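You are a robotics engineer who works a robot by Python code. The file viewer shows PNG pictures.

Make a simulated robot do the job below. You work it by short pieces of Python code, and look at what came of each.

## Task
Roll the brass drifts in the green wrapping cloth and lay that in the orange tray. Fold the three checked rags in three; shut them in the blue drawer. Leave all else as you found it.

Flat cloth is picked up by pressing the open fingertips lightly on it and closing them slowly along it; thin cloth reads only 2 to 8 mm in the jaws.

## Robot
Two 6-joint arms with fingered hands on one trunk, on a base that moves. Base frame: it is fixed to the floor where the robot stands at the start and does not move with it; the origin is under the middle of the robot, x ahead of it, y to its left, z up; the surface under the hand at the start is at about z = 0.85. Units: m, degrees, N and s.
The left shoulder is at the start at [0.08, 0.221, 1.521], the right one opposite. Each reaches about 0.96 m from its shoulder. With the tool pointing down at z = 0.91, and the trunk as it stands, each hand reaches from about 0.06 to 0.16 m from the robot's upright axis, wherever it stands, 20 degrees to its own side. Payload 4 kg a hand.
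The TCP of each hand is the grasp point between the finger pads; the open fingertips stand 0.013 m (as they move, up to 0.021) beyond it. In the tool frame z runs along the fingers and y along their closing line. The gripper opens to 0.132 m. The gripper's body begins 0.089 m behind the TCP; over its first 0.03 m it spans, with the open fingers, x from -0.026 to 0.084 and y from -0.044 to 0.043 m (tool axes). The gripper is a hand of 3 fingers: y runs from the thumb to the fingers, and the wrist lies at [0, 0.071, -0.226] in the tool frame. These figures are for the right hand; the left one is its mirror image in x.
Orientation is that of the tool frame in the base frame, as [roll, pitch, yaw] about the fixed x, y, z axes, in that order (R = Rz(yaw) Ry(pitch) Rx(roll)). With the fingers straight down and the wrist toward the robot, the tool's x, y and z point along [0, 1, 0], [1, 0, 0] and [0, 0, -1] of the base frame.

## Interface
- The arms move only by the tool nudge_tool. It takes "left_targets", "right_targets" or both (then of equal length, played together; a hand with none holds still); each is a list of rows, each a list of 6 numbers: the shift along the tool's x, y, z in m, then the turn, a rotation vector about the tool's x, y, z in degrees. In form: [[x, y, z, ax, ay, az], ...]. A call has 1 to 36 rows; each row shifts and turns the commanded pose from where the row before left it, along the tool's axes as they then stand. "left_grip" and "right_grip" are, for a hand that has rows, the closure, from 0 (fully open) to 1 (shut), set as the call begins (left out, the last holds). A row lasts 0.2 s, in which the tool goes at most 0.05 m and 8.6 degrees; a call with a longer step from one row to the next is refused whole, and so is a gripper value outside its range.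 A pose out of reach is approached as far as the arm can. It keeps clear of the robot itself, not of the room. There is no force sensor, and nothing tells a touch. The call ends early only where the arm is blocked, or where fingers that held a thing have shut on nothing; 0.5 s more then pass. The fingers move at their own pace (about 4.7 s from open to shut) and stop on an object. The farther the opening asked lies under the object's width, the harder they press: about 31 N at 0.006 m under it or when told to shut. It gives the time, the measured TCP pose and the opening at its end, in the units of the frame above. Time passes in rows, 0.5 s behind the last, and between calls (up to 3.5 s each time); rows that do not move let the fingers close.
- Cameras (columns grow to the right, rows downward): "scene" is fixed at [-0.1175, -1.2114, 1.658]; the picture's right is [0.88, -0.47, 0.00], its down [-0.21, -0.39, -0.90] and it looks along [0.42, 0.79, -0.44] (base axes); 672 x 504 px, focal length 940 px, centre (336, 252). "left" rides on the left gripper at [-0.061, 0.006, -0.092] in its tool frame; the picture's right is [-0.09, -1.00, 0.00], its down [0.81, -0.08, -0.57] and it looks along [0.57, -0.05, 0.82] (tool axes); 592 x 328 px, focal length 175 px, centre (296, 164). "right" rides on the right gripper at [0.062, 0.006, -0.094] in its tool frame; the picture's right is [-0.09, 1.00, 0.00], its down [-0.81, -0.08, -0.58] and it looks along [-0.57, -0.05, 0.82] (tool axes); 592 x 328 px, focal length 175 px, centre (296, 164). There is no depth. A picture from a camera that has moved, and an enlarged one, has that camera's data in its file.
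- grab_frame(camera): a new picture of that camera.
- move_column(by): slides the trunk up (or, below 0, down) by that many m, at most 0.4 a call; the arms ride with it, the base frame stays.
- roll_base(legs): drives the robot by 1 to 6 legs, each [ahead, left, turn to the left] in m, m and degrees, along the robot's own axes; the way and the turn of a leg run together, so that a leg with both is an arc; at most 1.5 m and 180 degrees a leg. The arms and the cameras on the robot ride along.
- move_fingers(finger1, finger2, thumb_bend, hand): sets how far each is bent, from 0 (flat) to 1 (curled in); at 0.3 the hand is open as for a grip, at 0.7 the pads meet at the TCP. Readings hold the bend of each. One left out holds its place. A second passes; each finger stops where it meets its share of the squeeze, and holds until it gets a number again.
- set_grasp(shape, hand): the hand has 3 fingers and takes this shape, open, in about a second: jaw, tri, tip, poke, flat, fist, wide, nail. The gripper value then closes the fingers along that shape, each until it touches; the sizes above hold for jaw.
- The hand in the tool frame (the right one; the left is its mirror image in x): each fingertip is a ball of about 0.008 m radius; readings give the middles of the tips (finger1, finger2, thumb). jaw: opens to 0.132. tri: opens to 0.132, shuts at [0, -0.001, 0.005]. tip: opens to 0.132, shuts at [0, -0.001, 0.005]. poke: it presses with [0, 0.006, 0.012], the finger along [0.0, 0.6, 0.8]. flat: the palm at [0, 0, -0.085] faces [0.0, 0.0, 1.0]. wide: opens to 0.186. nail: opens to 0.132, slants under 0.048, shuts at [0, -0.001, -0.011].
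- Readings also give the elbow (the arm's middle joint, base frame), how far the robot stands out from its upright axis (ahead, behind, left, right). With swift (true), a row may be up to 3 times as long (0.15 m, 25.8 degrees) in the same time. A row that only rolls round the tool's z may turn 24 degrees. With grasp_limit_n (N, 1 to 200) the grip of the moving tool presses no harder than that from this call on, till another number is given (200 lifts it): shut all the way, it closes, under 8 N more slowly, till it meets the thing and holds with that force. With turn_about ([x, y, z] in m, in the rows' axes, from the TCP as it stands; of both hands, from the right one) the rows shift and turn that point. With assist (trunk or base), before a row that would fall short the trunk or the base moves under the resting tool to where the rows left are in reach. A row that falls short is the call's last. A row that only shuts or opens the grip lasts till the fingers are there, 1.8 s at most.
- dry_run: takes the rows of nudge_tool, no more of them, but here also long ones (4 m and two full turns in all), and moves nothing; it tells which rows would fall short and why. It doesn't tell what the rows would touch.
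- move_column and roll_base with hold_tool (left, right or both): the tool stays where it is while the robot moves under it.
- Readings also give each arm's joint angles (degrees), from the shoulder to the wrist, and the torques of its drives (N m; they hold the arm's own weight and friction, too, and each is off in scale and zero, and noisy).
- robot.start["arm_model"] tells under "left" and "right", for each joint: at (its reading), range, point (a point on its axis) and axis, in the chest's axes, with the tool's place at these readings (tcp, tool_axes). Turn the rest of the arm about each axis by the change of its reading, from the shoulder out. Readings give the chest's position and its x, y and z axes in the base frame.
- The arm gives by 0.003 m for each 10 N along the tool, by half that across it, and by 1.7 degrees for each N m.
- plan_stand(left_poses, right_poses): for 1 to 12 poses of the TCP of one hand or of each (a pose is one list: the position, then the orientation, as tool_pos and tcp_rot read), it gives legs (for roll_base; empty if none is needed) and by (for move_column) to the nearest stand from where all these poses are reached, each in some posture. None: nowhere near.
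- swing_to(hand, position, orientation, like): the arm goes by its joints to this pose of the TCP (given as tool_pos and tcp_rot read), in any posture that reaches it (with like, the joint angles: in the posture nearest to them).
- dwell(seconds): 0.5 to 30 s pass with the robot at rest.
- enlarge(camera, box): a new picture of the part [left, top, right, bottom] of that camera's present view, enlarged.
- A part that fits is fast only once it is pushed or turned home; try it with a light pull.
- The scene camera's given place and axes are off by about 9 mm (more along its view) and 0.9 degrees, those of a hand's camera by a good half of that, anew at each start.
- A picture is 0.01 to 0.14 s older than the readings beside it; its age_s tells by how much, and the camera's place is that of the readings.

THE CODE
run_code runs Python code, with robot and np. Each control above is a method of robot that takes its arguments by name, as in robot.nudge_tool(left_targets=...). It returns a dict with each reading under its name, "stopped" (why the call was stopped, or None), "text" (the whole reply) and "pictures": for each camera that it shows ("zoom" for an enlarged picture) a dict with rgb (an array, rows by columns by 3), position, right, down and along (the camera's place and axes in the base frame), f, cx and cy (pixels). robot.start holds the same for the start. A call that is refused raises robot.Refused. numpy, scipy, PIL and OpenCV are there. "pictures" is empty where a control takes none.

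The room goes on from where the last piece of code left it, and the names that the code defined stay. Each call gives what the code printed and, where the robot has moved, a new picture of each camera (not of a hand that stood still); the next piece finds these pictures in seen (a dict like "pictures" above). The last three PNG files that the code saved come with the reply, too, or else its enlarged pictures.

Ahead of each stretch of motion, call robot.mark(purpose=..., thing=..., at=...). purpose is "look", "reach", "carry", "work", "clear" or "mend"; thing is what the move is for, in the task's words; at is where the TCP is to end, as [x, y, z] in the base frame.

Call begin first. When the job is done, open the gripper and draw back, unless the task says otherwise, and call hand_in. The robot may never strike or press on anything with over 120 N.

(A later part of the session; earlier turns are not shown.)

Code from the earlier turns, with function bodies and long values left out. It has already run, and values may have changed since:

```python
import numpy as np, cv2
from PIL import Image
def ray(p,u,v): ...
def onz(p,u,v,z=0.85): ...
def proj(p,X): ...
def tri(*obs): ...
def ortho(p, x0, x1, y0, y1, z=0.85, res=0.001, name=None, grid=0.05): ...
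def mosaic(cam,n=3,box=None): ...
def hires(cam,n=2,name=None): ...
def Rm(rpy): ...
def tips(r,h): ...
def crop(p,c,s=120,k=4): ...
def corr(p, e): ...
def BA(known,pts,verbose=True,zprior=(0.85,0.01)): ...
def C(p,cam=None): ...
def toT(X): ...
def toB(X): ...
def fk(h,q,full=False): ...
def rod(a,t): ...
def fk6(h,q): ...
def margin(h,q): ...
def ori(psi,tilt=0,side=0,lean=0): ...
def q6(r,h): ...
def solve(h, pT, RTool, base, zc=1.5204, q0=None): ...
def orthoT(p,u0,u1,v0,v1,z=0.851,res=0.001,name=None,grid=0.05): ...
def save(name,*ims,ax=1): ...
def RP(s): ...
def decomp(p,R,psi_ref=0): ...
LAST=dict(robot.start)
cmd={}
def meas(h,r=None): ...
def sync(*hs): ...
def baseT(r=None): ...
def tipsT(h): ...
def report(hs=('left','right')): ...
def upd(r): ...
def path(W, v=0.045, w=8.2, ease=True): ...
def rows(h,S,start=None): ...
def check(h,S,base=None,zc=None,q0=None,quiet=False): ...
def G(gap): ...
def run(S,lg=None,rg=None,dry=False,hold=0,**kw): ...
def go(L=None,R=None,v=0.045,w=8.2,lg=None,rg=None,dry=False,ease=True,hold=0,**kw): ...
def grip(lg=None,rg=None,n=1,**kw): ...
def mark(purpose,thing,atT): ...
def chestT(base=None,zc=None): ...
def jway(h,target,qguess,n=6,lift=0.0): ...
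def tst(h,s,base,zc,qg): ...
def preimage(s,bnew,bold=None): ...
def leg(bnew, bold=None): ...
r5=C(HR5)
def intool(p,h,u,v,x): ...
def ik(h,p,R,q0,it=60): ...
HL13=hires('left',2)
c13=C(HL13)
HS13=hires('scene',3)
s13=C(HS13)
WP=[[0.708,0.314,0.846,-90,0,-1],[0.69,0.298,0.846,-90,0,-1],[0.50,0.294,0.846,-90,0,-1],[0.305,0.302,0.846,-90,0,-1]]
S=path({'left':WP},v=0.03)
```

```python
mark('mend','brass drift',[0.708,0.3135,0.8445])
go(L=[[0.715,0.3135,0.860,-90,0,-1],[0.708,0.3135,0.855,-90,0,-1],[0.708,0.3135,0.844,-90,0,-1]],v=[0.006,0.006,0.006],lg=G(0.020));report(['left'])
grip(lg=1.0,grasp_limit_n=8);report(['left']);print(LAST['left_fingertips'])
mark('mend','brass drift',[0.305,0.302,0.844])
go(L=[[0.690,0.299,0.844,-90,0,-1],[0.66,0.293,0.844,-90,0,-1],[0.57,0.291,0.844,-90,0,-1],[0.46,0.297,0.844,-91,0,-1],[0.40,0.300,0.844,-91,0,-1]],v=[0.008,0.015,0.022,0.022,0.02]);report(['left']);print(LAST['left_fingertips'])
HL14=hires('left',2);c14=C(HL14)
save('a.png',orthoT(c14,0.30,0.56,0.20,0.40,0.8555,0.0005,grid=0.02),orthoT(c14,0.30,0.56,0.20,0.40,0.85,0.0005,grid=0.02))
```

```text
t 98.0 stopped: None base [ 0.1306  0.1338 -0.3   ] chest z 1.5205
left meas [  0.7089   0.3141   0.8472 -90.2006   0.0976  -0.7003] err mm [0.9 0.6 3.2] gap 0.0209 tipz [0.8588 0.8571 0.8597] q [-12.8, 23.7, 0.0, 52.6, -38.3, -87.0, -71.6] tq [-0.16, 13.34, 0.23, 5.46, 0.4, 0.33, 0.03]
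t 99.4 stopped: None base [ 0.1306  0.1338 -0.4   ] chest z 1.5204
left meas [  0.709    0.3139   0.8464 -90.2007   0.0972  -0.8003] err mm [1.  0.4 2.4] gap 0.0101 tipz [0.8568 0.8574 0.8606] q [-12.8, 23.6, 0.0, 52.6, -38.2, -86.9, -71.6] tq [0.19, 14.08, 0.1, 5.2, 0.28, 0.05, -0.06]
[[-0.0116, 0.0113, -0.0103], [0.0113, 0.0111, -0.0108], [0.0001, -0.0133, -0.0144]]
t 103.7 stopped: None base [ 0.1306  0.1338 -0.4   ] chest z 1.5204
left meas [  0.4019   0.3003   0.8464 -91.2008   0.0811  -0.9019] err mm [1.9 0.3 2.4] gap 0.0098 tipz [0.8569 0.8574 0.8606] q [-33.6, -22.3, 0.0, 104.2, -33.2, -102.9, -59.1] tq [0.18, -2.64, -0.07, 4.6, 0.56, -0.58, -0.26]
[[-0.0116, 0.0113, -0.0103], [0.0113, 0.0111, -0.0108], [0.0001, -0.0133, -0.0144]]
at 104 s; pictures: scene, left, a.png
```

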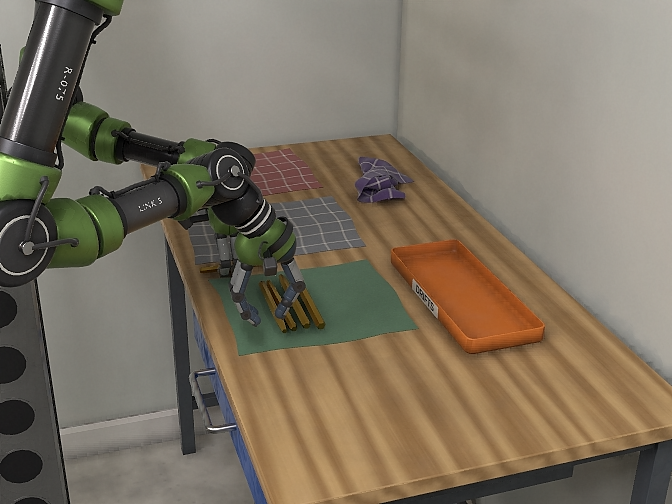

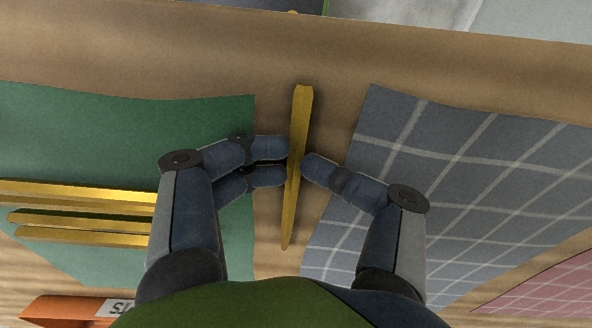

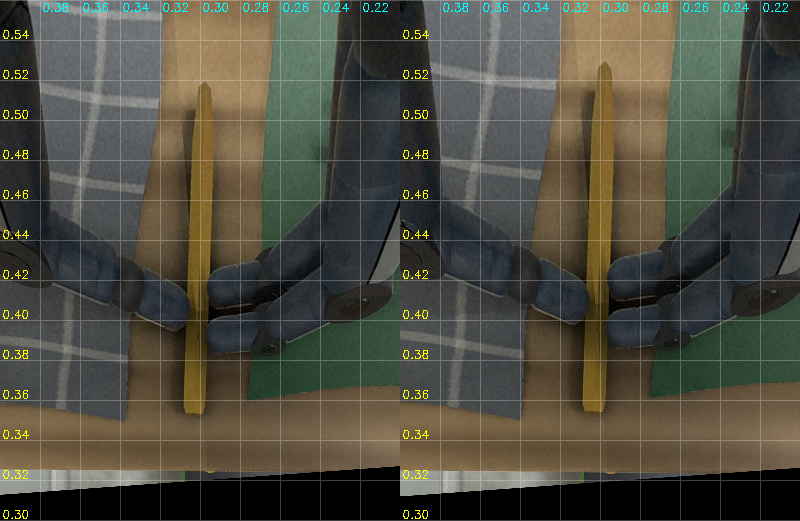

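```python
go(L=[[0.345,0.302,0.8445,-91,0,-1],[0.308,0.303,0.8455,-91,0,-1]],v=[0.018,0.010]);report(['left']);print(LAST['left_fingertips'])
HL15=hires('left',2);c15=C(HL15)
save('a.png',orthoT(c15,0.24,0.46,0.22,0.38,0.8555,0.0005,grid=0.02))
z=robot.enlarge(camera='scene',box=[140,220,252,304])
Image.fromarray(z['pictures']['zoom']['rgb']).save('b.png')
```

```text
t 105.7 stopped: None base [ 0.1306  0.1338 -0.4   ] chest z 1.5203
left meas [  0.308    0.3044   0.846  -91.2     -0.0188  -0.8998] err mm [-0.   1.4  0.5] gap 0.0094 tipz [0.8565 0.8582 0.8583] q [-52.0, -32.8, 0.0, 110.2, -24.8, -107.8, -40.6] tq [1.03, -4.23, 0.3, 6.41, 0.04, -0.3, -0.18]
[[-0.0116, 0.0113, -0.0103], [0.0121, 0.0115, -0.012], [0.0007, -0.0136, -0.0125]]
at 106 s; pictures: scene, left, a.png, b.png
```

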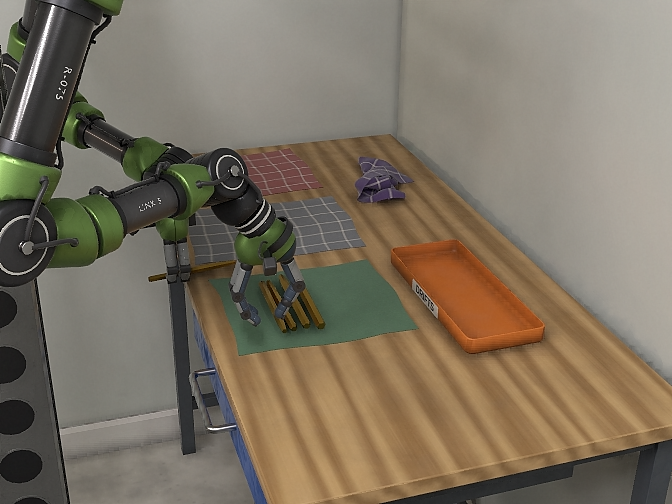

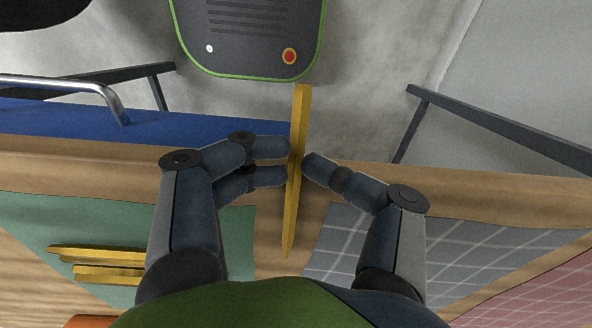

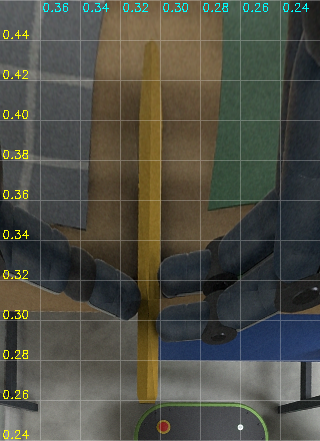

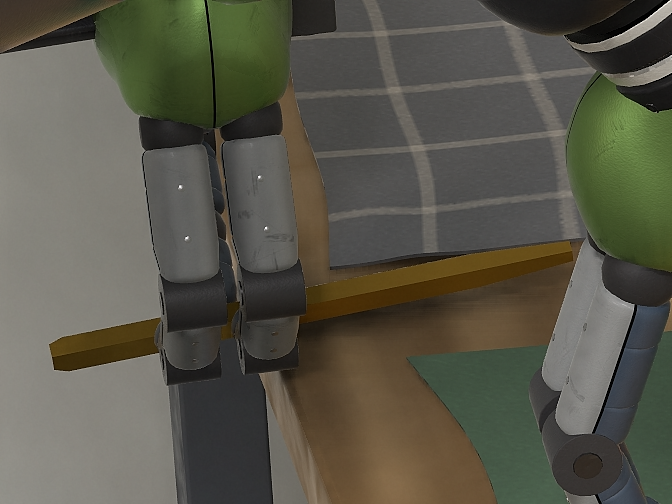

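```python
grip(lg=G(0.018))
go(L=[[0.3035,0.3035,0.844,-91,0,-1],[0.3025,0.3035,0.8405,-91,0,-1]],v=0.004);report(['left'])
z=robot.enlarge(camera='scene',box=[140,220,252,304])
Image.fromarray(z['pictures']['zoom']['rgb']).save('b.png')
grip(lg=1.0,grasp_limit_n=22);report(['left']);print(LAST['left_fingertips'])
z=robot.enlarge(camera='scene',box=[140,220,252,304])
Image.fromarray(z['pictures']['zoom']['rgb']).save('c.png')
```

```text
t 107.8 stopped: None base [ 0.1306  0.1338 -0.4   ] chest z 1.5204
left meas [  0.3022   0.304    0.8412 -91.1991  -0.1209  -0.9977] err mm [-0.3  0.5  0.7] gap 0.018 tipz [0.8521 0.8533 0.8526] q [-53.6, -33.1, 0.0, 109.4, -23.8, -107.6, -38.6] tq [0.28, -3.06, 0.09, 6.5, -0.11, -0.29, 0.01]
t 109.2 stopped: None base [ 0.1306  0.1338 -0.4   ] chest z 1.5204
left meas [  0.3022   0.3041   0.8405 -91.1991  -0.1209  -0.9977] err mm [-0.3  0.6  0. ] gap 0.0004 tipz [0.8557 0.8541 0.8589] q [-53.6, -33.0, 0.0, 109.3, -23.8, -107.5, -38.6] tq [1.14, -2.66, 0.05, 6.81, -0.22, -0.38, -0.03]
[[-0.012, 0.0035, -0.0151], [0.0118, 0.0038, -0.0136], [-0.0004, -0.0021, -0.0184]]
at 109 s; pictures: scene, left, b.png, c.png
```

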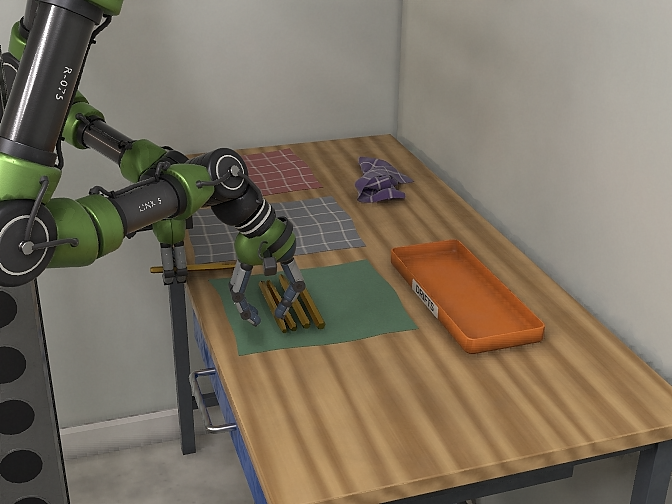

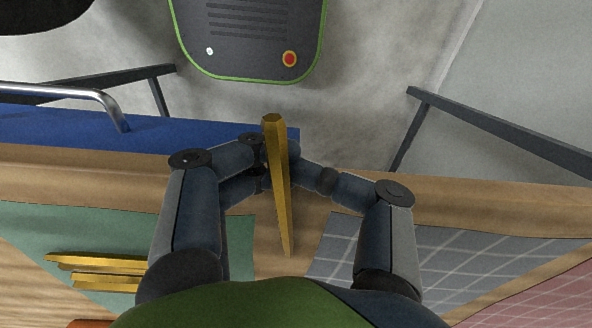

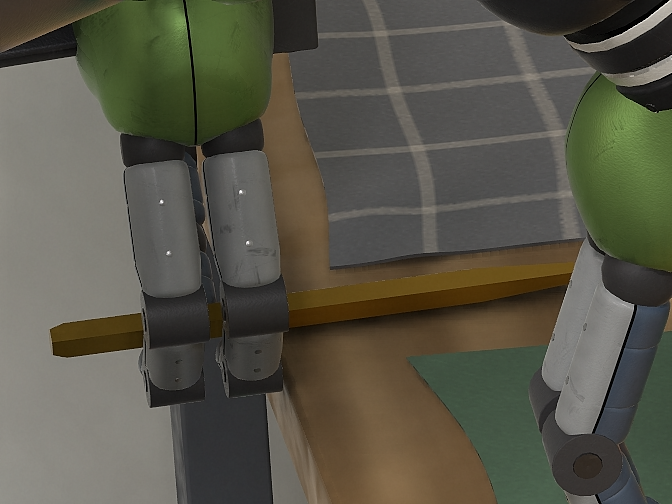

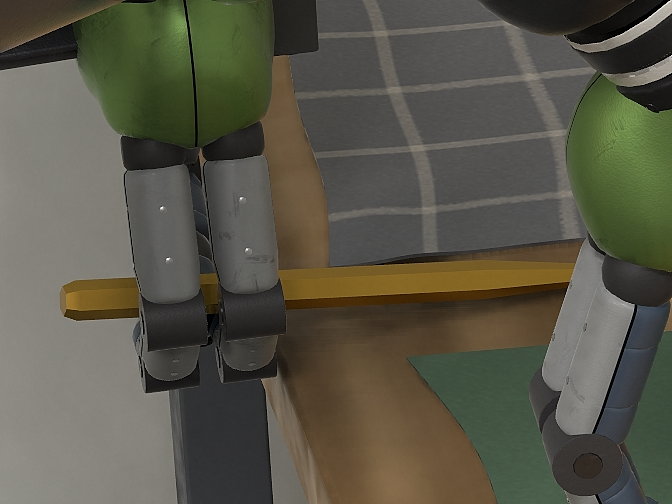

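```python
zs=C(z['pictures']['zoom'],'scene')
HL16=hires('left',2,'a.png');c16=C(HL16)
X,e=tri((zs,68,300),(c16,545,237));print('head',toT(X),e)
print('tail',toT(onz(c16,578,508,0.855)))
Rl=RP(meas('left'));print('head in tool',Rl.T@(toT(X)-meas('left')[:3]))
print('tail in tool',Rl.T@(toT(onz(c16,578,508,0.855))-meas('left')[:3]))
```

```text
head [0.2638 0.2929 0.8756] [0.0001, 0.0001]
tail [0.4142 0.3068 0.855 ]
head in tool [-0.0382  0.0126 -0.0349]
tail in tool [ 0.1119 -0.0048 -0.0148]
at 109 s; pictures: a.png
```

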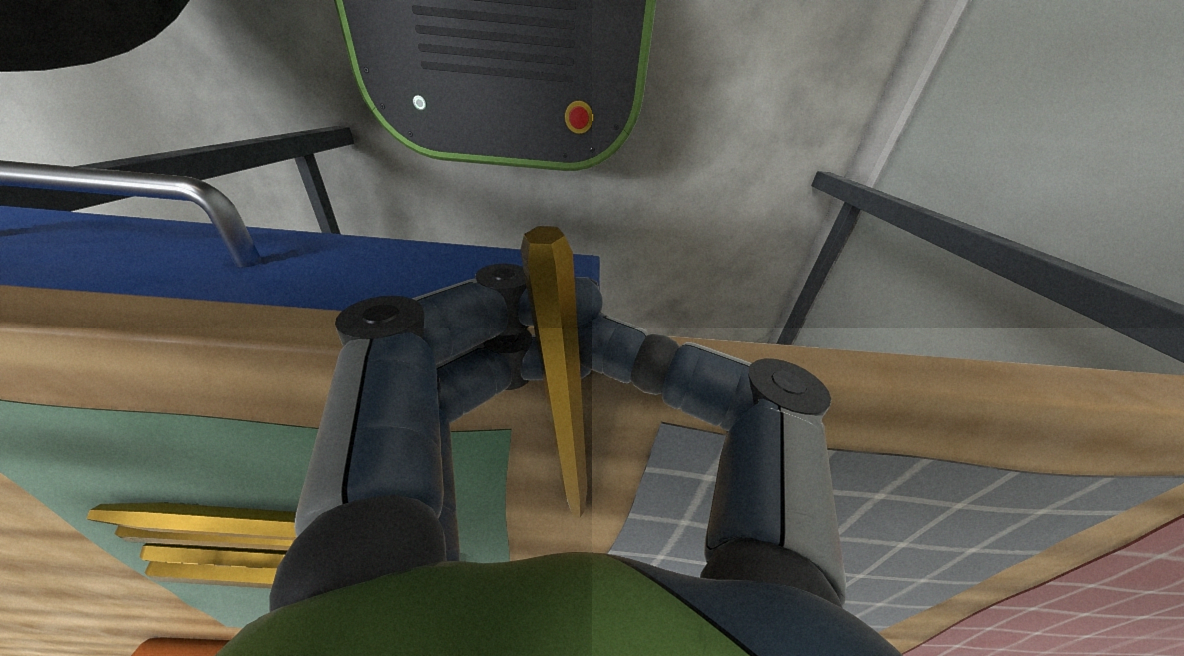

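```python
cpt=np.array([0,0.008,-0.030])
def pose_pt(P,psi,tilt,cp=cpt):
    R=ori(psi,tilt);return decomp(np.array(P)-R@cp,R,psi)
T0=np.array([0.426,0.307]);WP=[]
WP.append(pose_pt([0.304,0.292,0.878],-87,3))
for th,tl in ((205,12),(230,20),(252,23),(268,23)):
    WP.append(pose_pt([*(T0+0.123*np.array([np.cos(np.radians(th)),np.sin(np.radians(th))])),0.880],th-272,tl))
WP.append(pose_pt([0.427,0.15,0.881],-1.5,23));WP.append(pose_pt([0.427,0.099,0.881],-1.5,23))
print(np.array(WP))
WR=[[0.40,-0.03,0.94,172,0,0],[0.40,-0.075,0.945,164,0,0]]+[[0.40,-0.11,0.945,160,0,0]]*5
S=path({'left':WP,'right':WR},v=[0.012]+[0.016]*6,w=6)
for h in S: check(h,S[h])
run(S,dry=True)
```

```text
[[  0.3037   0.2984   0.8476 -87.       0.157   -2.9959]
 [  0.3139   0.2565   0.849  -67.       4.6888 -11.0461]
 [  0.349    0.2109   0.8491 -42.      14.8629 -13.3826]
 [  0.3921   0.1885   0.8493 -20.      21.6129  -7.8665]
 [  0.4261   0.1838   0.8493  -4.      22.944   -1.6044]
 [  0.4314   0.1499   0.8503  -1.5     22.9921  -0.6021]
 [  0.4314   0.0989   0.8503  -1.5     22.9921  -0.6021]]
left n 24 margins [7, 7, 7, 8, 8, 9, 9, 10, 11, 12, 14, 15, 15, 16, 16, 16, 16, 17, 17, 17, 17, 17, 17, 18] qend [-53.  -9.  96.  14. -97.  52.] max dq [2. 2. 2. 3. 1. 6.] elbow/wrist max u,v [0.2  0.5  0.4  0.24]
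right n 24 margins [19, 18, 18, 17, 17, 17, 17, 16, 16, 16, 16, 16, 16, 16, 16, 16, 16, 16, 16, 16, 16, 16, 16, 16] qend [  -1.  -41.  131.  -16.  -53. -154.] max dq [4. 1. 1. 2. 1. 3.] elbow/wrist max u,v [ 0.04 -0.09  0.34 -0.01]
every row is in reach
left fingertips at the last pose, as now bent (base frame): [[0.437, 0.008, 0.866], [0.443, 0.031, 0.865], [0.433, 0.021, 0.866]]
right fingertips at the last pose, as now bent (base frame): [[0.351, -0.181, 0.94], [0.363, -0.161, 0.939], [0.391, -0.191, 0.94]]
at 109 s; pictures: scene
```

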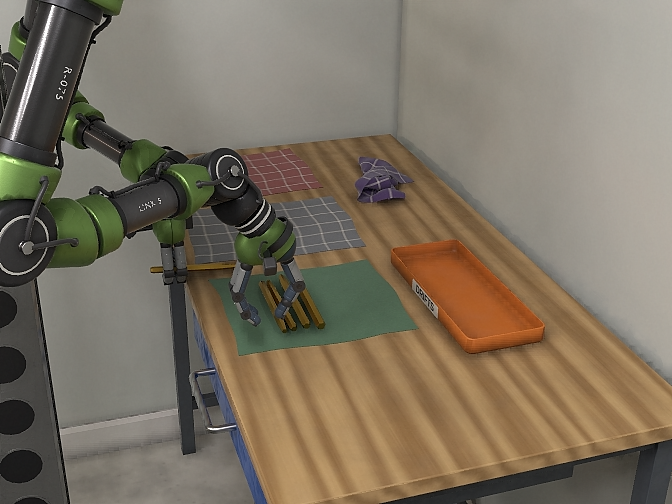

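```python
mark('carry','brass drift',WP[-1])
go(L=WP[:5],R=WR[:5],v=[0.010]+[0.016]*4,w=6);report()
HL17=hires('left',2);c17=C(HL17)
save('a.png',orthoT(c17,0.34,0.56,0.08,0.36,0.858,0.0005,grid=0.02))
```

```text
t 114.4 stopped: None base [ 0.1306  0.1338 -0.4   ] chest z 1.5204
left meas [ 0.426   0.1846  0.8497 -3.9204 23.0529 -1.4769] err mm [-0.1  0.9  0.4] gap 0.0 tipz [0.8615 0.8609 0.8652] q [-42.3, -18.1, 0.0, 103.2, 10.4, -98.4, 38.6] tq [0.8, 2.08, 0.18, 7.62, 0.18, 0.01, -0.05]
right meas [  0.4002  -0.11     0.9452 160.       0.0342   0.094 ] err mm [ 0.2 -0.   0.2] gap 0.0211 tipz [0.9399 0.9398 0.9408] q [1.3, -41.6, 0.0, 130.6, -15.4, -51.5, -155.6] tq [1.25, -3.96, -0.23, 6.74, 0.19, 0.22, -0.11]
at 114 s; pictures: scene, right, left, a.png
```

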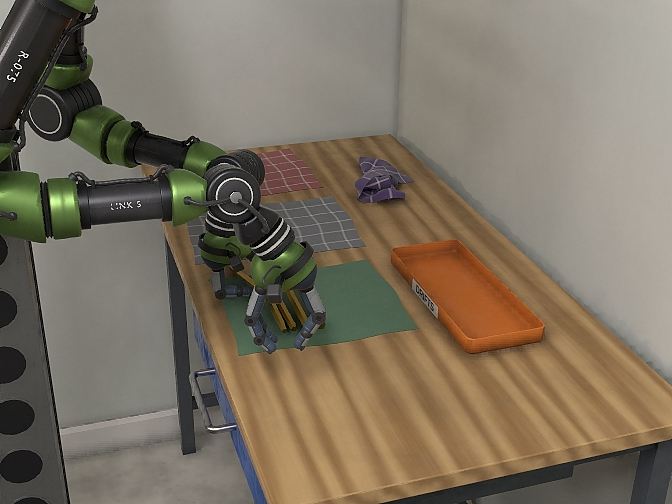

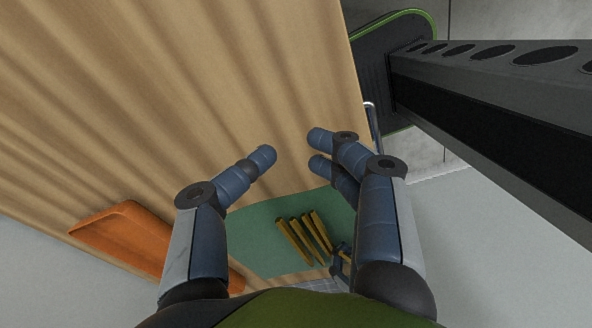

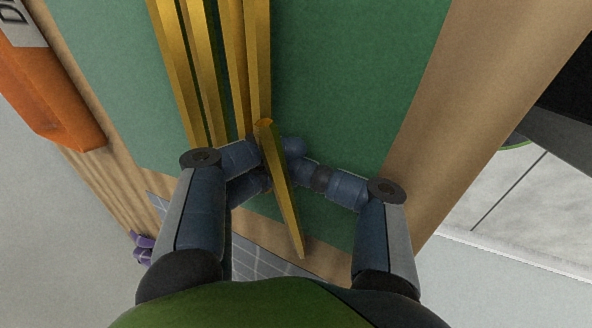

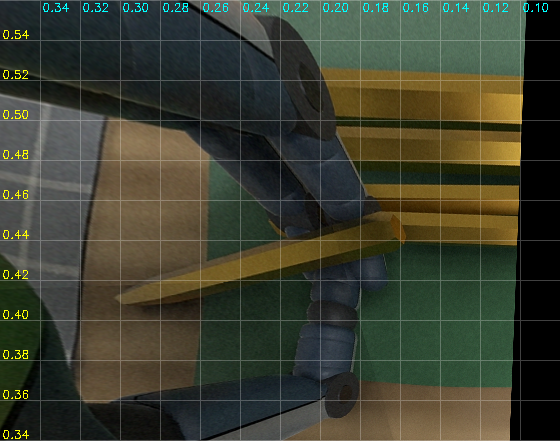

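```python
go(L=[[0.428,0.15,0.8497,-2,23,-0.6],[0.425,0.101,0.8497,-1.5,23,-0.6]],v=0.012);report(['left'])
HL18=hires('left',2);c18=C(HL18)
save('a.png',orthoT(c18,0.34,0.56,0.02,0.32,0.858,0.0005,grid=0.02))
```

```text
t 116.7 stopped: None base [ 0.1306  0.1338 -0.4   ] chest z 1.5204
left meas [ 0.4247  0.1013  0.8497 -1.5591 23.0858 -0.834 ] err mm [-0.3  0.3  0. ] gap 0.0 tipz [0.8613 0.8612 0.8612] q [-53.6, -9.0, 0.0, 95.4, 13.4, -96.8, 52.3] tq [0.55, 6.52, 0.57, 7.08, 0.29, 0.09, -0.04]
at 117 s; pictures: scene, left, a.png
```

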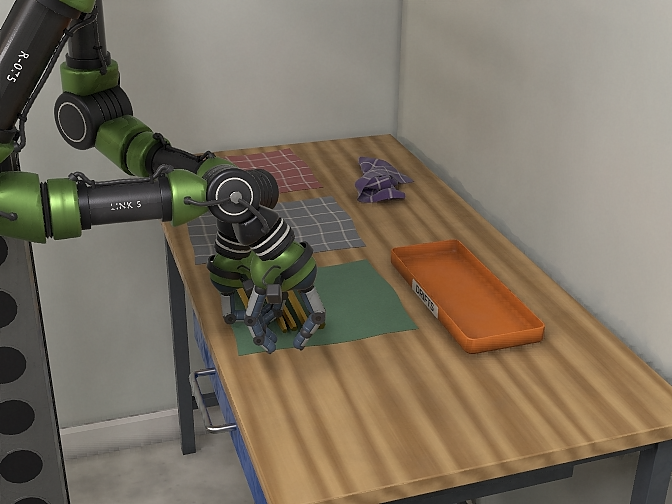

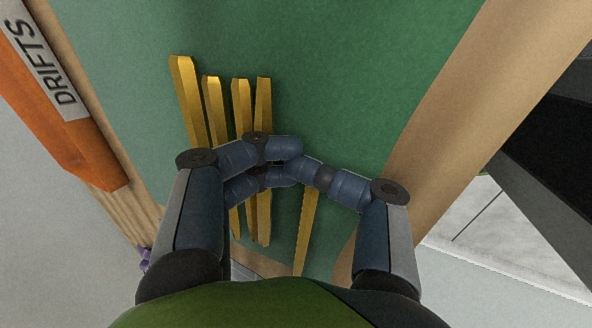

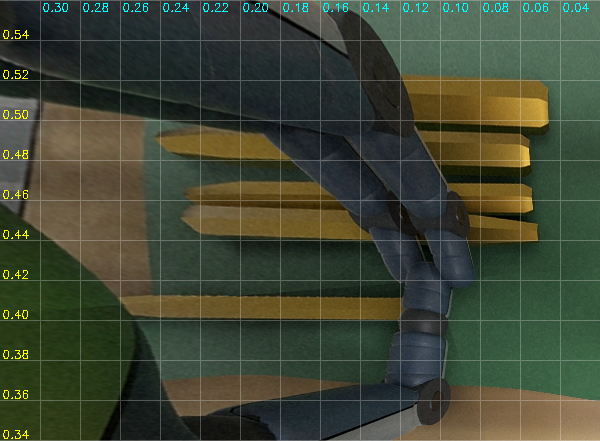

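```python
mark('reach','brass drift',[0.41,0.325,0.875])
go(L=[[0.424,0.103,0.872,-1.5,23,0],[0.416,0.22,0.895,-1.5,22,0],[0.41,0.318,0.878,-1.5,20,0]],v=[0.012,0.035,0.03]);report(['left']);print(tipsT('left'))
HL19=hires('left',2);c19=C(HL19);HR19=hires('right',3);r19=C(HR19)
save('a.png',orthoT(c19,0.33,0.56,0.14,0.38,0.856,0.0005,grid=0.02),orthoT(r19,0.33,0.56,-0.02,0.38,0.856,0.0005,grid=0.02))
```

```text
t 119.5 stopped: None base [ 0.1306  0.1338 -0.4   ] chest z 1.5204
left meas [ 0.4098  0.3188  0.8785 -1.3895 20.3059  0.0182] err mm [-0.2  0.8  0.5] gap 0.0 tipz [0.8898 0.8904 0.8905] q [-12.6, -28.9, 0.0, 115.3, 3.4, -105.9, 11.6] tq [0.45, -0.71, -0.02, 7.34, 0.08, -0.15, 0.0]
[[0.4096 0.3058 0.8898]
 [0.4096 0.3304 0.8904]
 [0.4015 0.3184 0.8905]]
at 119 s; pictures: scene, left, a.png
```

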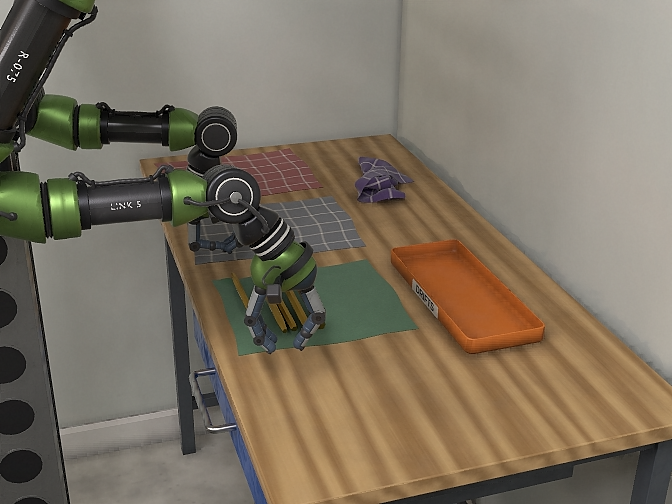

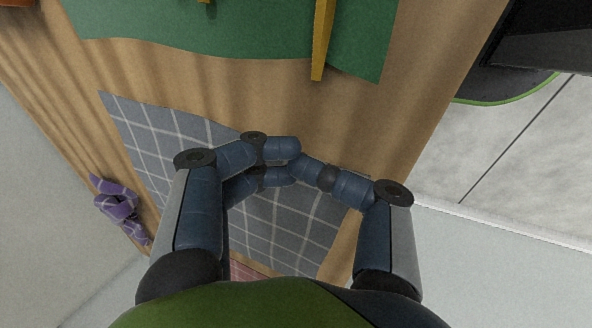

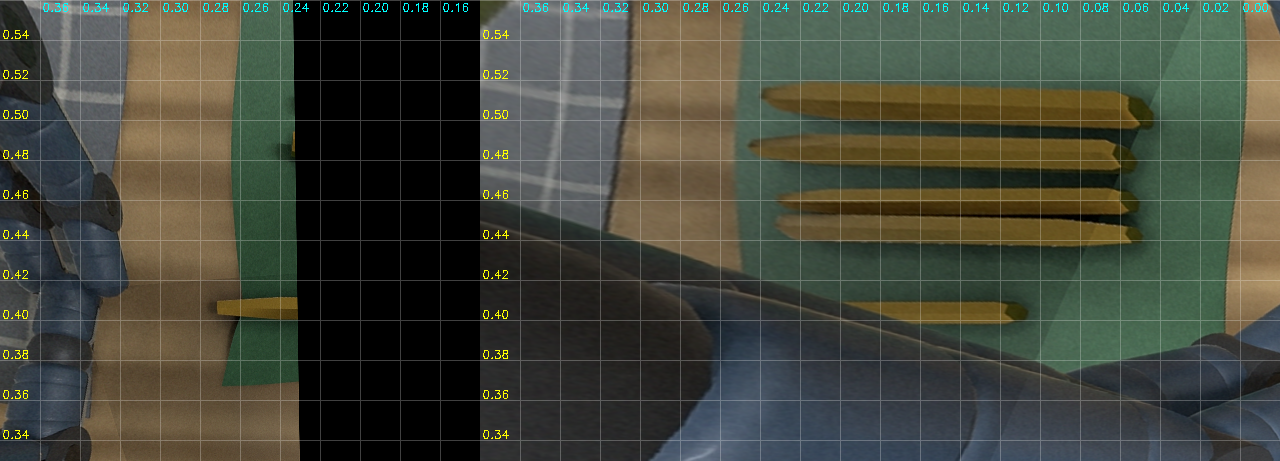

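```python
mark('work','brass drift',[0.406,0.243,0.8495])
go(L=[[0.4065,0.306,0.858,-1.5,20,0],[0.406,0.298,0.8497,-1.5,20,0],[0.406,0.266,0.8497,-1.5,20,0]],v=[0.012,0.007,0.007]);report(['left']);print(tipsT('left'))
HL20=hires('left',2);c20=C(HL20);HR20=hires('right',3);r20=C(HR20)
save('a.png',orthoT(c20,0.33,0.56,0.14,0.38,0.852,0.0005,grid=0.02),orthoT(r20,0.33,0.56,-0.02,0.38,0.856,0.0005,grid=0.02))
```

```text
t 122.1 stopped: None base [ 0.1306  0.1338 -0.4   ] chest z 1.5204
left meas [ 0.4061  0.2664  0.8504 -1.4074 20.3082  0.114 ] err mm [0.1 0.4 0.7] gap 0.0 tipz [0.8614 0.8616 0.863 ] q [-27.4, -25.9, 0.0, 108.8, 8.2, -100.9, 26.3] tq [1.27, 0.07, 0.26, 7.25, 0.28, -0.06, -0.08]
[[0.4045 0.2542 0.8614]
 [0.4057 0.2789 0.8616]
 [0.3992 0.2663 0.863 ]]
at 122 s; pictures: scene, left, a.png
```

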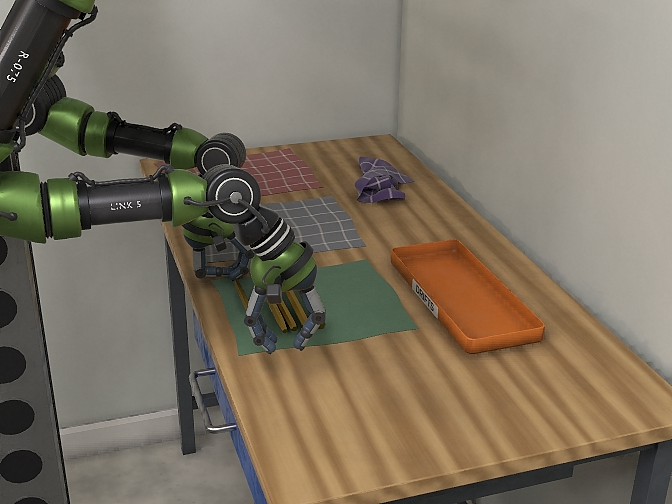

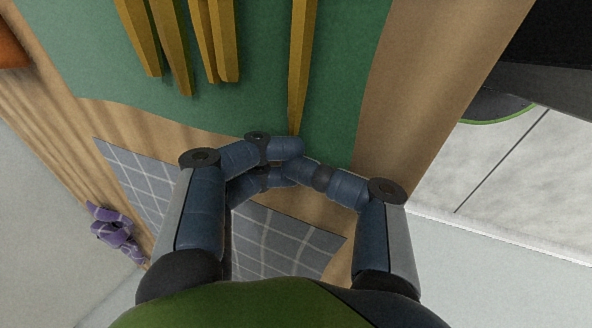

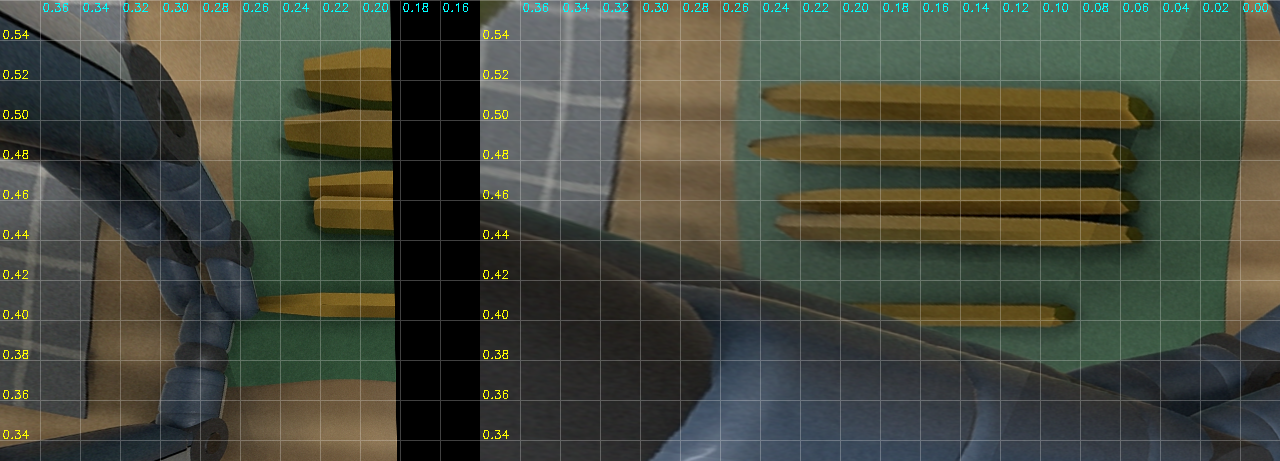

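```python
go(L=[[0.406,0.239,0.8497,-1.5,20,0]],v=0.008)
mark('clear','brass drift',[0.41,0.26,0.92])
go(L=[[0.406,0.246,0.856,-2,20,0],[0.405,0.255,0.92,-20,20,-4]],v=[0.01,0.03])
upd(robot.set_grasp(shape='jaw',hand='left'))
WL=[[0.40,0.26,0.93,-55,12,-8],[0.398,0.255,0.92,-110,0,-4],[0.399,0.238,0.885,-181,-1,0]]
WR=[[0.398,-0.10,0.945,161,0,0],[0.395,-0.05,0.935,168,0,0],[0.391,0.038,0.885,179,-1,0]]
S=path({'left':WL,'right':WR})
for h in S: check(h,S[h])
run(S,dry=True)
```

```text
STOPPED stopped in row 2 (left hand): the held thing left the tool; the commanded pose is now the measured one time: 124.8
left_tool_pos: [0.4475, 0.1851, 0.8504]
left_tcp_rot: [159.7, -0.6, 78.2]
left_finger_gap: 0.0
left_shape: nail
left_bend: [0.77, 0.77, 0.64]
left_fingertips: [[-0.0118, 0.0015, -0.011], [0.012, 0.0011, -0.0107], [0.0003, -0.0005, -0.0148]]
left_joint angles: [-28.1, -25.6, 0.0, 108.6, 8.4, -100.8, 27.1]
left_joint torques: [0.31, -0.04, 0.33, 7.02, 0.32, -0.04, -0.04]
left_elbow: [0.1
left n 21 margins [-1, -3, -4, -4, -4, -4, -3, -2, 0, 2, 6, 10, 15, 20, 25, 27, 28, 28, 29, 29, 30] qend [ -44.  -33.  117.  -30.  -58. -127.] max dq [1. 1. 1. 4. 6. 9.] elbow/wrist max u,v [0.12 0.47 0.39 0.25]
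right n 21 margins [16, 16, 16, 16, 16, 16, 16, 17, 17, 17, 18, 18, 19, 20, 21, 22, 24, 26, 27, 29, 30] qend [ -48.  -32.  117.  -32.  -61. -121.] max dq [3. 1. 2. 1. 1. 2.] elbow/wrist max u,v [ 0.1  -0.09  0.34  0.04]
left hand would fall short: row 2, 3, 5, 7 (row 2: joint 5 at its end (1 is at the shoulder); short by 0.004 m and 7.0 degrees; another posture of the arm reaches the last pose; with assist the robot looks for a place from which the rows are in reach)
left fingertips at the last pose, as now bent (base frame): [[0.37, 0.187, 0.879], [0.364, 0.163, 0.88], [0.507, 0.147, 0.878]]
right fingertips at the last pose, as now bent (base frame): [[0.371, -0.041, 0.88], [0.375, -0.018, 0.879], [0.411, -0.037, 0.879]]
at 128 s; pictures: scene, left
```

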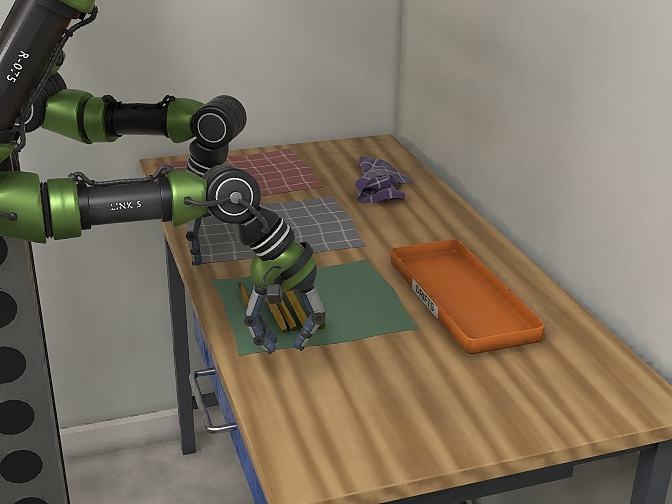

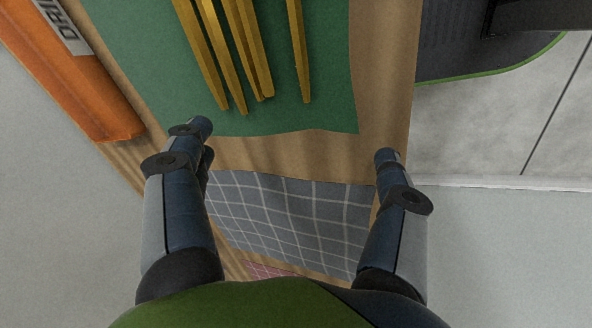

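```python
_run=run
def run(*a,**k):
    r=_run(*a,**k)
    if r is not None and r['stopped']: raise RuntimeError('stopped: '+r['stopped'])
    return r
HL21=hires('left',2);c21=C(HL21);HR21=hires('right',3);r21=C(HR21)
save('a.png',orthoT(c21,0.33,0.56,0.12,0.36,0.856,0.0005,grid=0.02),orthoT(c21,0.33,0.56,0.12,0.36,0.851,0.0005,grid=0.02),orthoT(r21,0.33,0.56,-0.02,0.30,0.856,0.0005,grid=0.02))
```

```text
at 128 s; pictures: a.png
```

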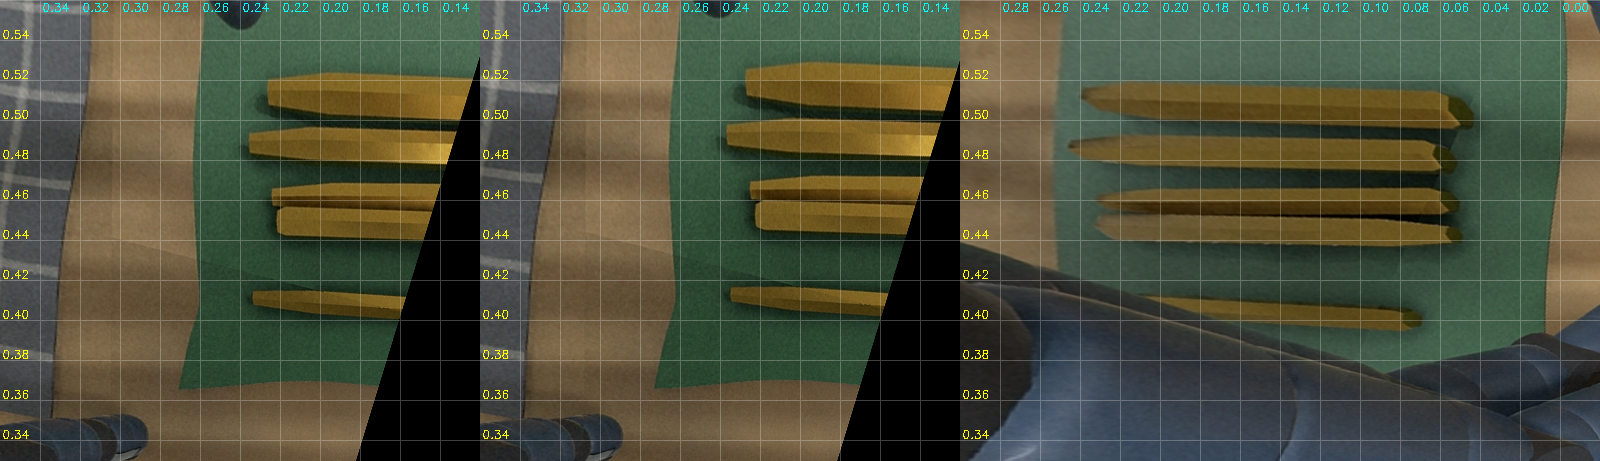

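```python
WL=[[0.41,0.26,0.925,-55,20,-10],[0.405,0.258,0.915,-110,10,-6],[0.395,0.248,0.885,-181,-1,0]]
WR=[[0.398,-0.10,0.945,161,0,0],[0.395,-0.05,0.935,168,0,0],[0.388,0.034,0.885,179,-1,0]]
S=path({'left':WL,'right':WR})
for h in S: check(h,S[h])
t=robot.dry_run(**{h+'_targets':rows(h,S[h]).tolist() for h in S})['text'];print(t)
if 'fall short' not in t:
    mark('reach','green wrapping cloth',[0.392,0.141,0.885])
    run(S,lg=G(0.029),rg=G(0.029));report()
    HL22=hires('left',2);c22=C(HL22);HR22=hires('right',2);r22=C(HR22)
    save('a.png',orthoT(c22,0.32,0.56,0.10,0.34,0.851,0.0005,grid=0.02),orthoT(r22,0.32,0.56,-0.06,0.18,0.851,0.0005,grid=0.02))
```

```text
left n 21 margins [1, 1, 3, 4, 6, 7, 8, 8, 10, 12, 14, 17, 21, 25, 27, 27, 27, 28, 28, 29, 29] qend [ -42.  -34.  118.  -30.  -57. -128.] max dq [ 3.  1.  1.  4.  5. 10.] elbow/wrist max u,v [0.11 0.48 0.39 0.25]
right n 21 margins [16, 16, 16, 16, 16, 16, 17, 17, 17, 18, 18, 19, 19, 20, 21, 22, 24, 25, 27, 29, 30] qend [ -48.  -33.  117.  -33.  -61. -121.] max dq [3. 1. 2. 1. 1. 2.] elbow/wrist max u,v [ 0.1  -0.09  0.34  0.04]
every row is in reach
left fingertips at the last pose, as now bent (base frame): [[0.367, 0.197, 0.879], [0.362, 0.174, 0.88], [0.505, 0.157, 0.879]]
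right fingertips at the last pose, as now bent (base frame): [[0.367, -0.045, 0.88], [0.372, -0.021, 0.879], [0.408, -0.041, 0.879]]
t 132.9 stopped: None base [ 0.1306  0.1338 -0.4   ] chest z 1.5204
left meas [   0.3961    0.2477    0.8846 -181.       -0.9998    0.0175] err mm [ 1.1 -0.3 -0.4] gap 0.0286 tipz [0.879  0.8805 0.8804] q [-42.9, -33.5, 0.0, 117.2, -30.1, -56.5, -127.5] tq [0.57, -2.81, 0.3, 7.86, -0.24, 0.48, -0.03]
right meas [  0.3882   0.0347   0.8846 179.0983  -1.003   -0.1842] err mm [ 0.2  0.7 -0.4] gap 0.0266 tipz [0.8794 0.8793 0.8795] q [-47.7, -33.3, 0.0, 117.1, -33.2, -60.4, -120.6] tq [-0.55, -1.46, -1.41, 6.97, -0.55, 0.0, 0.13]
at 133 s; pictures: scene, right, left, a.png
```

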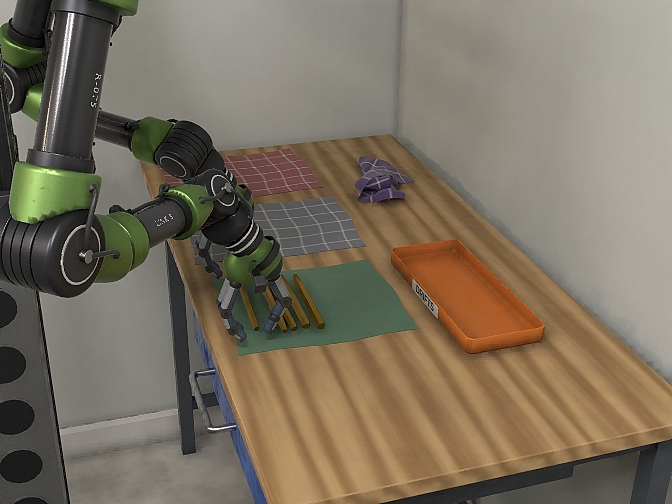

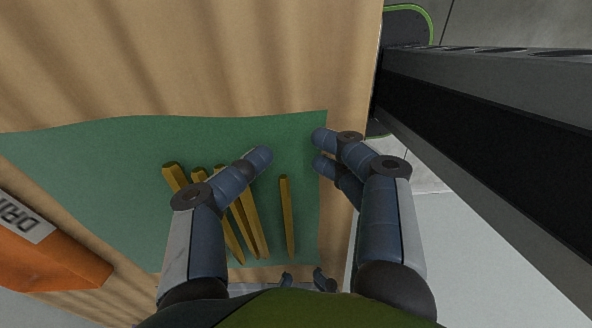

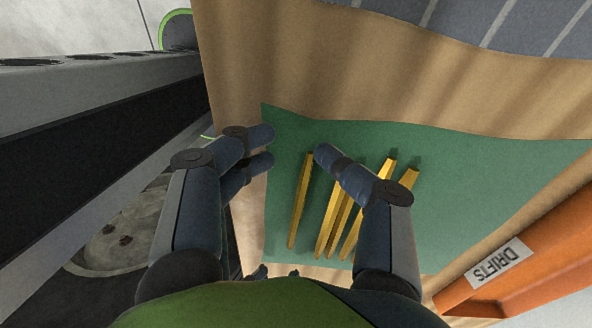

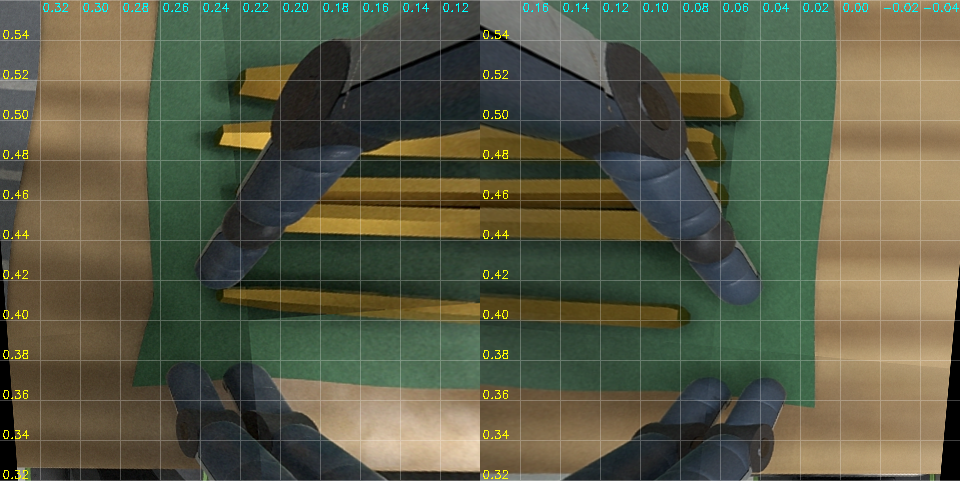

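```python
def sh(h,du=0,dv=0,dz=0,dpsi=0,dlu=0,dlv=0): return cmd[h]+np.array([du,dv,dz,dpsi,dlu,dlv])
go(L=[[0.397,0.248,0.862,-181,-1,0]],R=[[0.388,0.034,0.862,179,-1,0]],v=0.009);report()
S={h:np.array([sh(h,du=0.002*k) for k in (0.5,1.5,2.5,3.5,4.5,5.5,6,6)]) for h in ('left','right')}
run(S,lg=1.0,rg=1.0,grasp_limit_n=25);report()
for h in ('left','right'): print(LAST[h+'_fingertips'])
zl=robot.enlarge(camera='left',box=[220,100,400,200]);zr=robot.enlarge(camera='right',box=[200,100,380,200]);zs=robot.enlarge(camera='scene',box=[180,250,340,370])
```

```text
t 134.0 stopped: None base [ 0.1306  0.1338 -0.4   ] chest z 1.5208
left meas [   0.3978    0.2471    0.8649 -180.9007   -0.8015   -0.0874] err mm [ 0.8 -0.9  2.9] gap 0.029 tipz [0.8607 0.8607 0.8607] q [-42.7, -32.5, 0.0, 113.2, -31.4, -53.7, -125.5] tq [-0.13, -3.25, 0.17, 4.54, 0.46, 0.36, 0.18]
right meas [  0.3885   0.0349   0.8652 178.9996  -0.5017  -0.0913] err mm [0.5 0.9 3.2] gap 0.0278 tipz [0.8598 0.8603 0.8616] q [-47.8, -32.6, 0.0, 113.2, -34.6, -57.6, -118.1] tq [-1.39, -4.1, -0.51, 3.02, 0.67, 0.19, 0.1]
t 136.2 stopped: None base [ 0.1306  0.1338 -0.4   ] chest z 1.5204
left meas [   0.4095    0.2463    0.8652 -181.0024   -0.9051   -0.2842] err mm [ 0.5 -1.7  3.2] gap 0.0 tipz [0.8595 0.8587 0.861 ] q [-40.1, -31.2, 0.0, 112.7, -29.5, -53.0, -128.9] tq [0.82, -3.36, 0.11, 4.63, 0.06, 0.08, -0.1]
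right meas [  0.4007   0.0352   0.8648 179.1     -0.7999   0.0126] err mm [0.7 1.2 2.8] gap 0.0 tipz [0.8596 0.8595 0.8607] q [-44.5, -31.3, 0.0, 112.6, -32.8, -56.4, -122.0] tq [-0.07, -3.16, -1.09, 2.92, -0.07, -0.08, -0.06]
[[-0.0118, 0.006, 0.0057], [0.0116, 0.0062, 0.0067], [0.0001, -0.0089, 0.0041]]
[[0.0118, 0.0006, 0.0052], [-0.0114, 0.0038, 0.0054], [0.0003, -0.0093, 0.004]]
at 136 s; pictures: scene, right, left, 349_zoom.png, 350_zoom.png, 351_zoom.png
```

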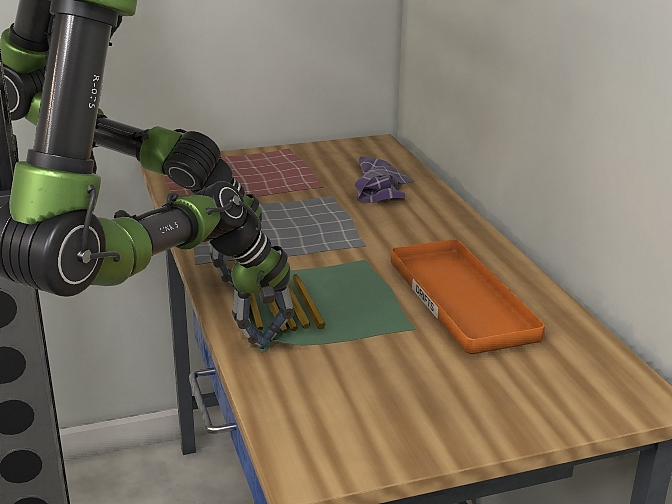

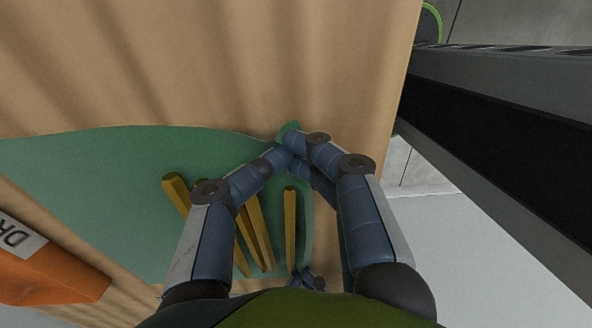

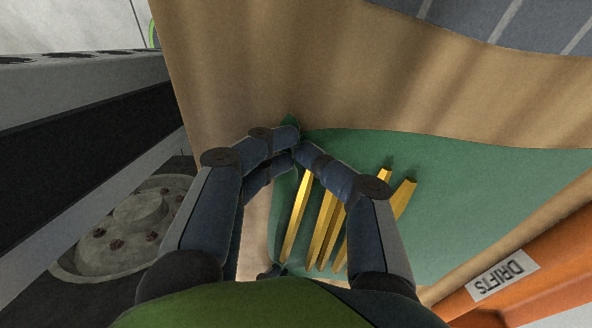

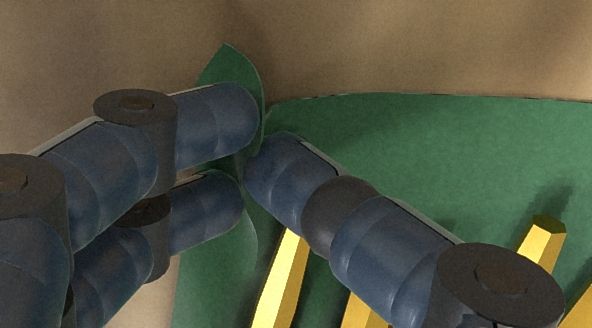

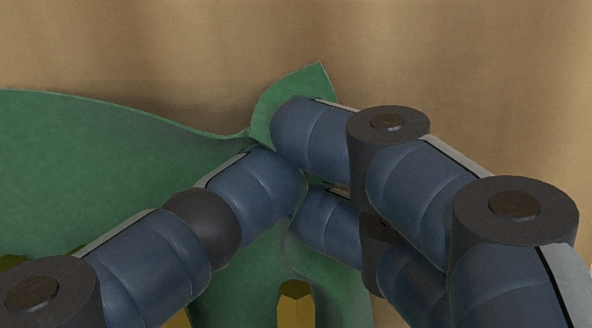

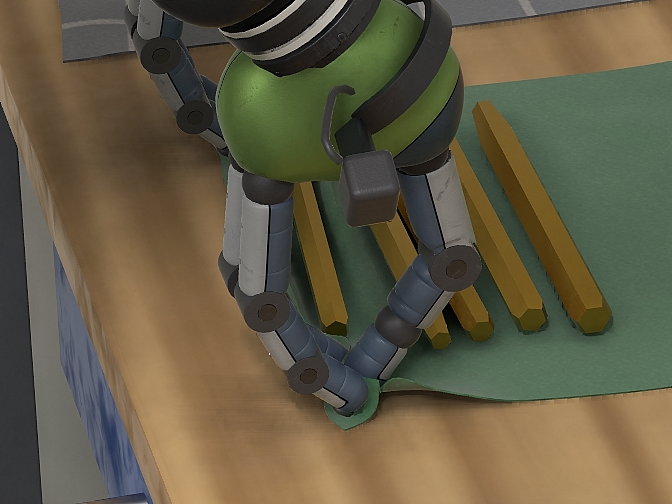

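```python
mark('work','green wrapping cloth',[0.50,0.141,0.886])
go(L=[sh('left',du=0.002,dz=0.012),sh('left',du=0.022,dz=0.036,dlu=-8)],R=[sh('right',du=0.003,dz=0.012),sh('right',du=0.026,dz=0.036,dlu=-8)],v=0.011);report()
zs=robot.enlarge(camera='scene',box=[180,250,340,370])
```

```text
t 138.1 stopped: None base [ 0.1306  0.1338 -0.4   ] chest z 1.5204
left meas [   0.4312    0.2473    0.898  -181.0157   -9.0021   -0.0413] err mm [ 0.2 -0.7  0. ] gap 0.0 tipz [0.8933 0.8935 0.8946] q [-30.8, -25.6, 0.0, 116.3, -16.3, -64.0, -146.5] tq [0.21, -0.08, 0.07, 8.04, -0.2, 0.44, 0.0]
right meas [  0.4268   0.0348   0.8976 178.9841  -9.1021  -0.0395] err mm [ 0.8  0.8 -0.4] gap 0.0 tipz [0.8926 0.8925 0.8934] q [-33.5, -25.4, 0.0, 116.1, -18.8, -65.8, -141.5] tq [0.57, 1.24, -0.33, 7.51, -0.26, 0.17, 0.09]
at 138 s; pictures: scene, right, left, 354_zoom.png
```

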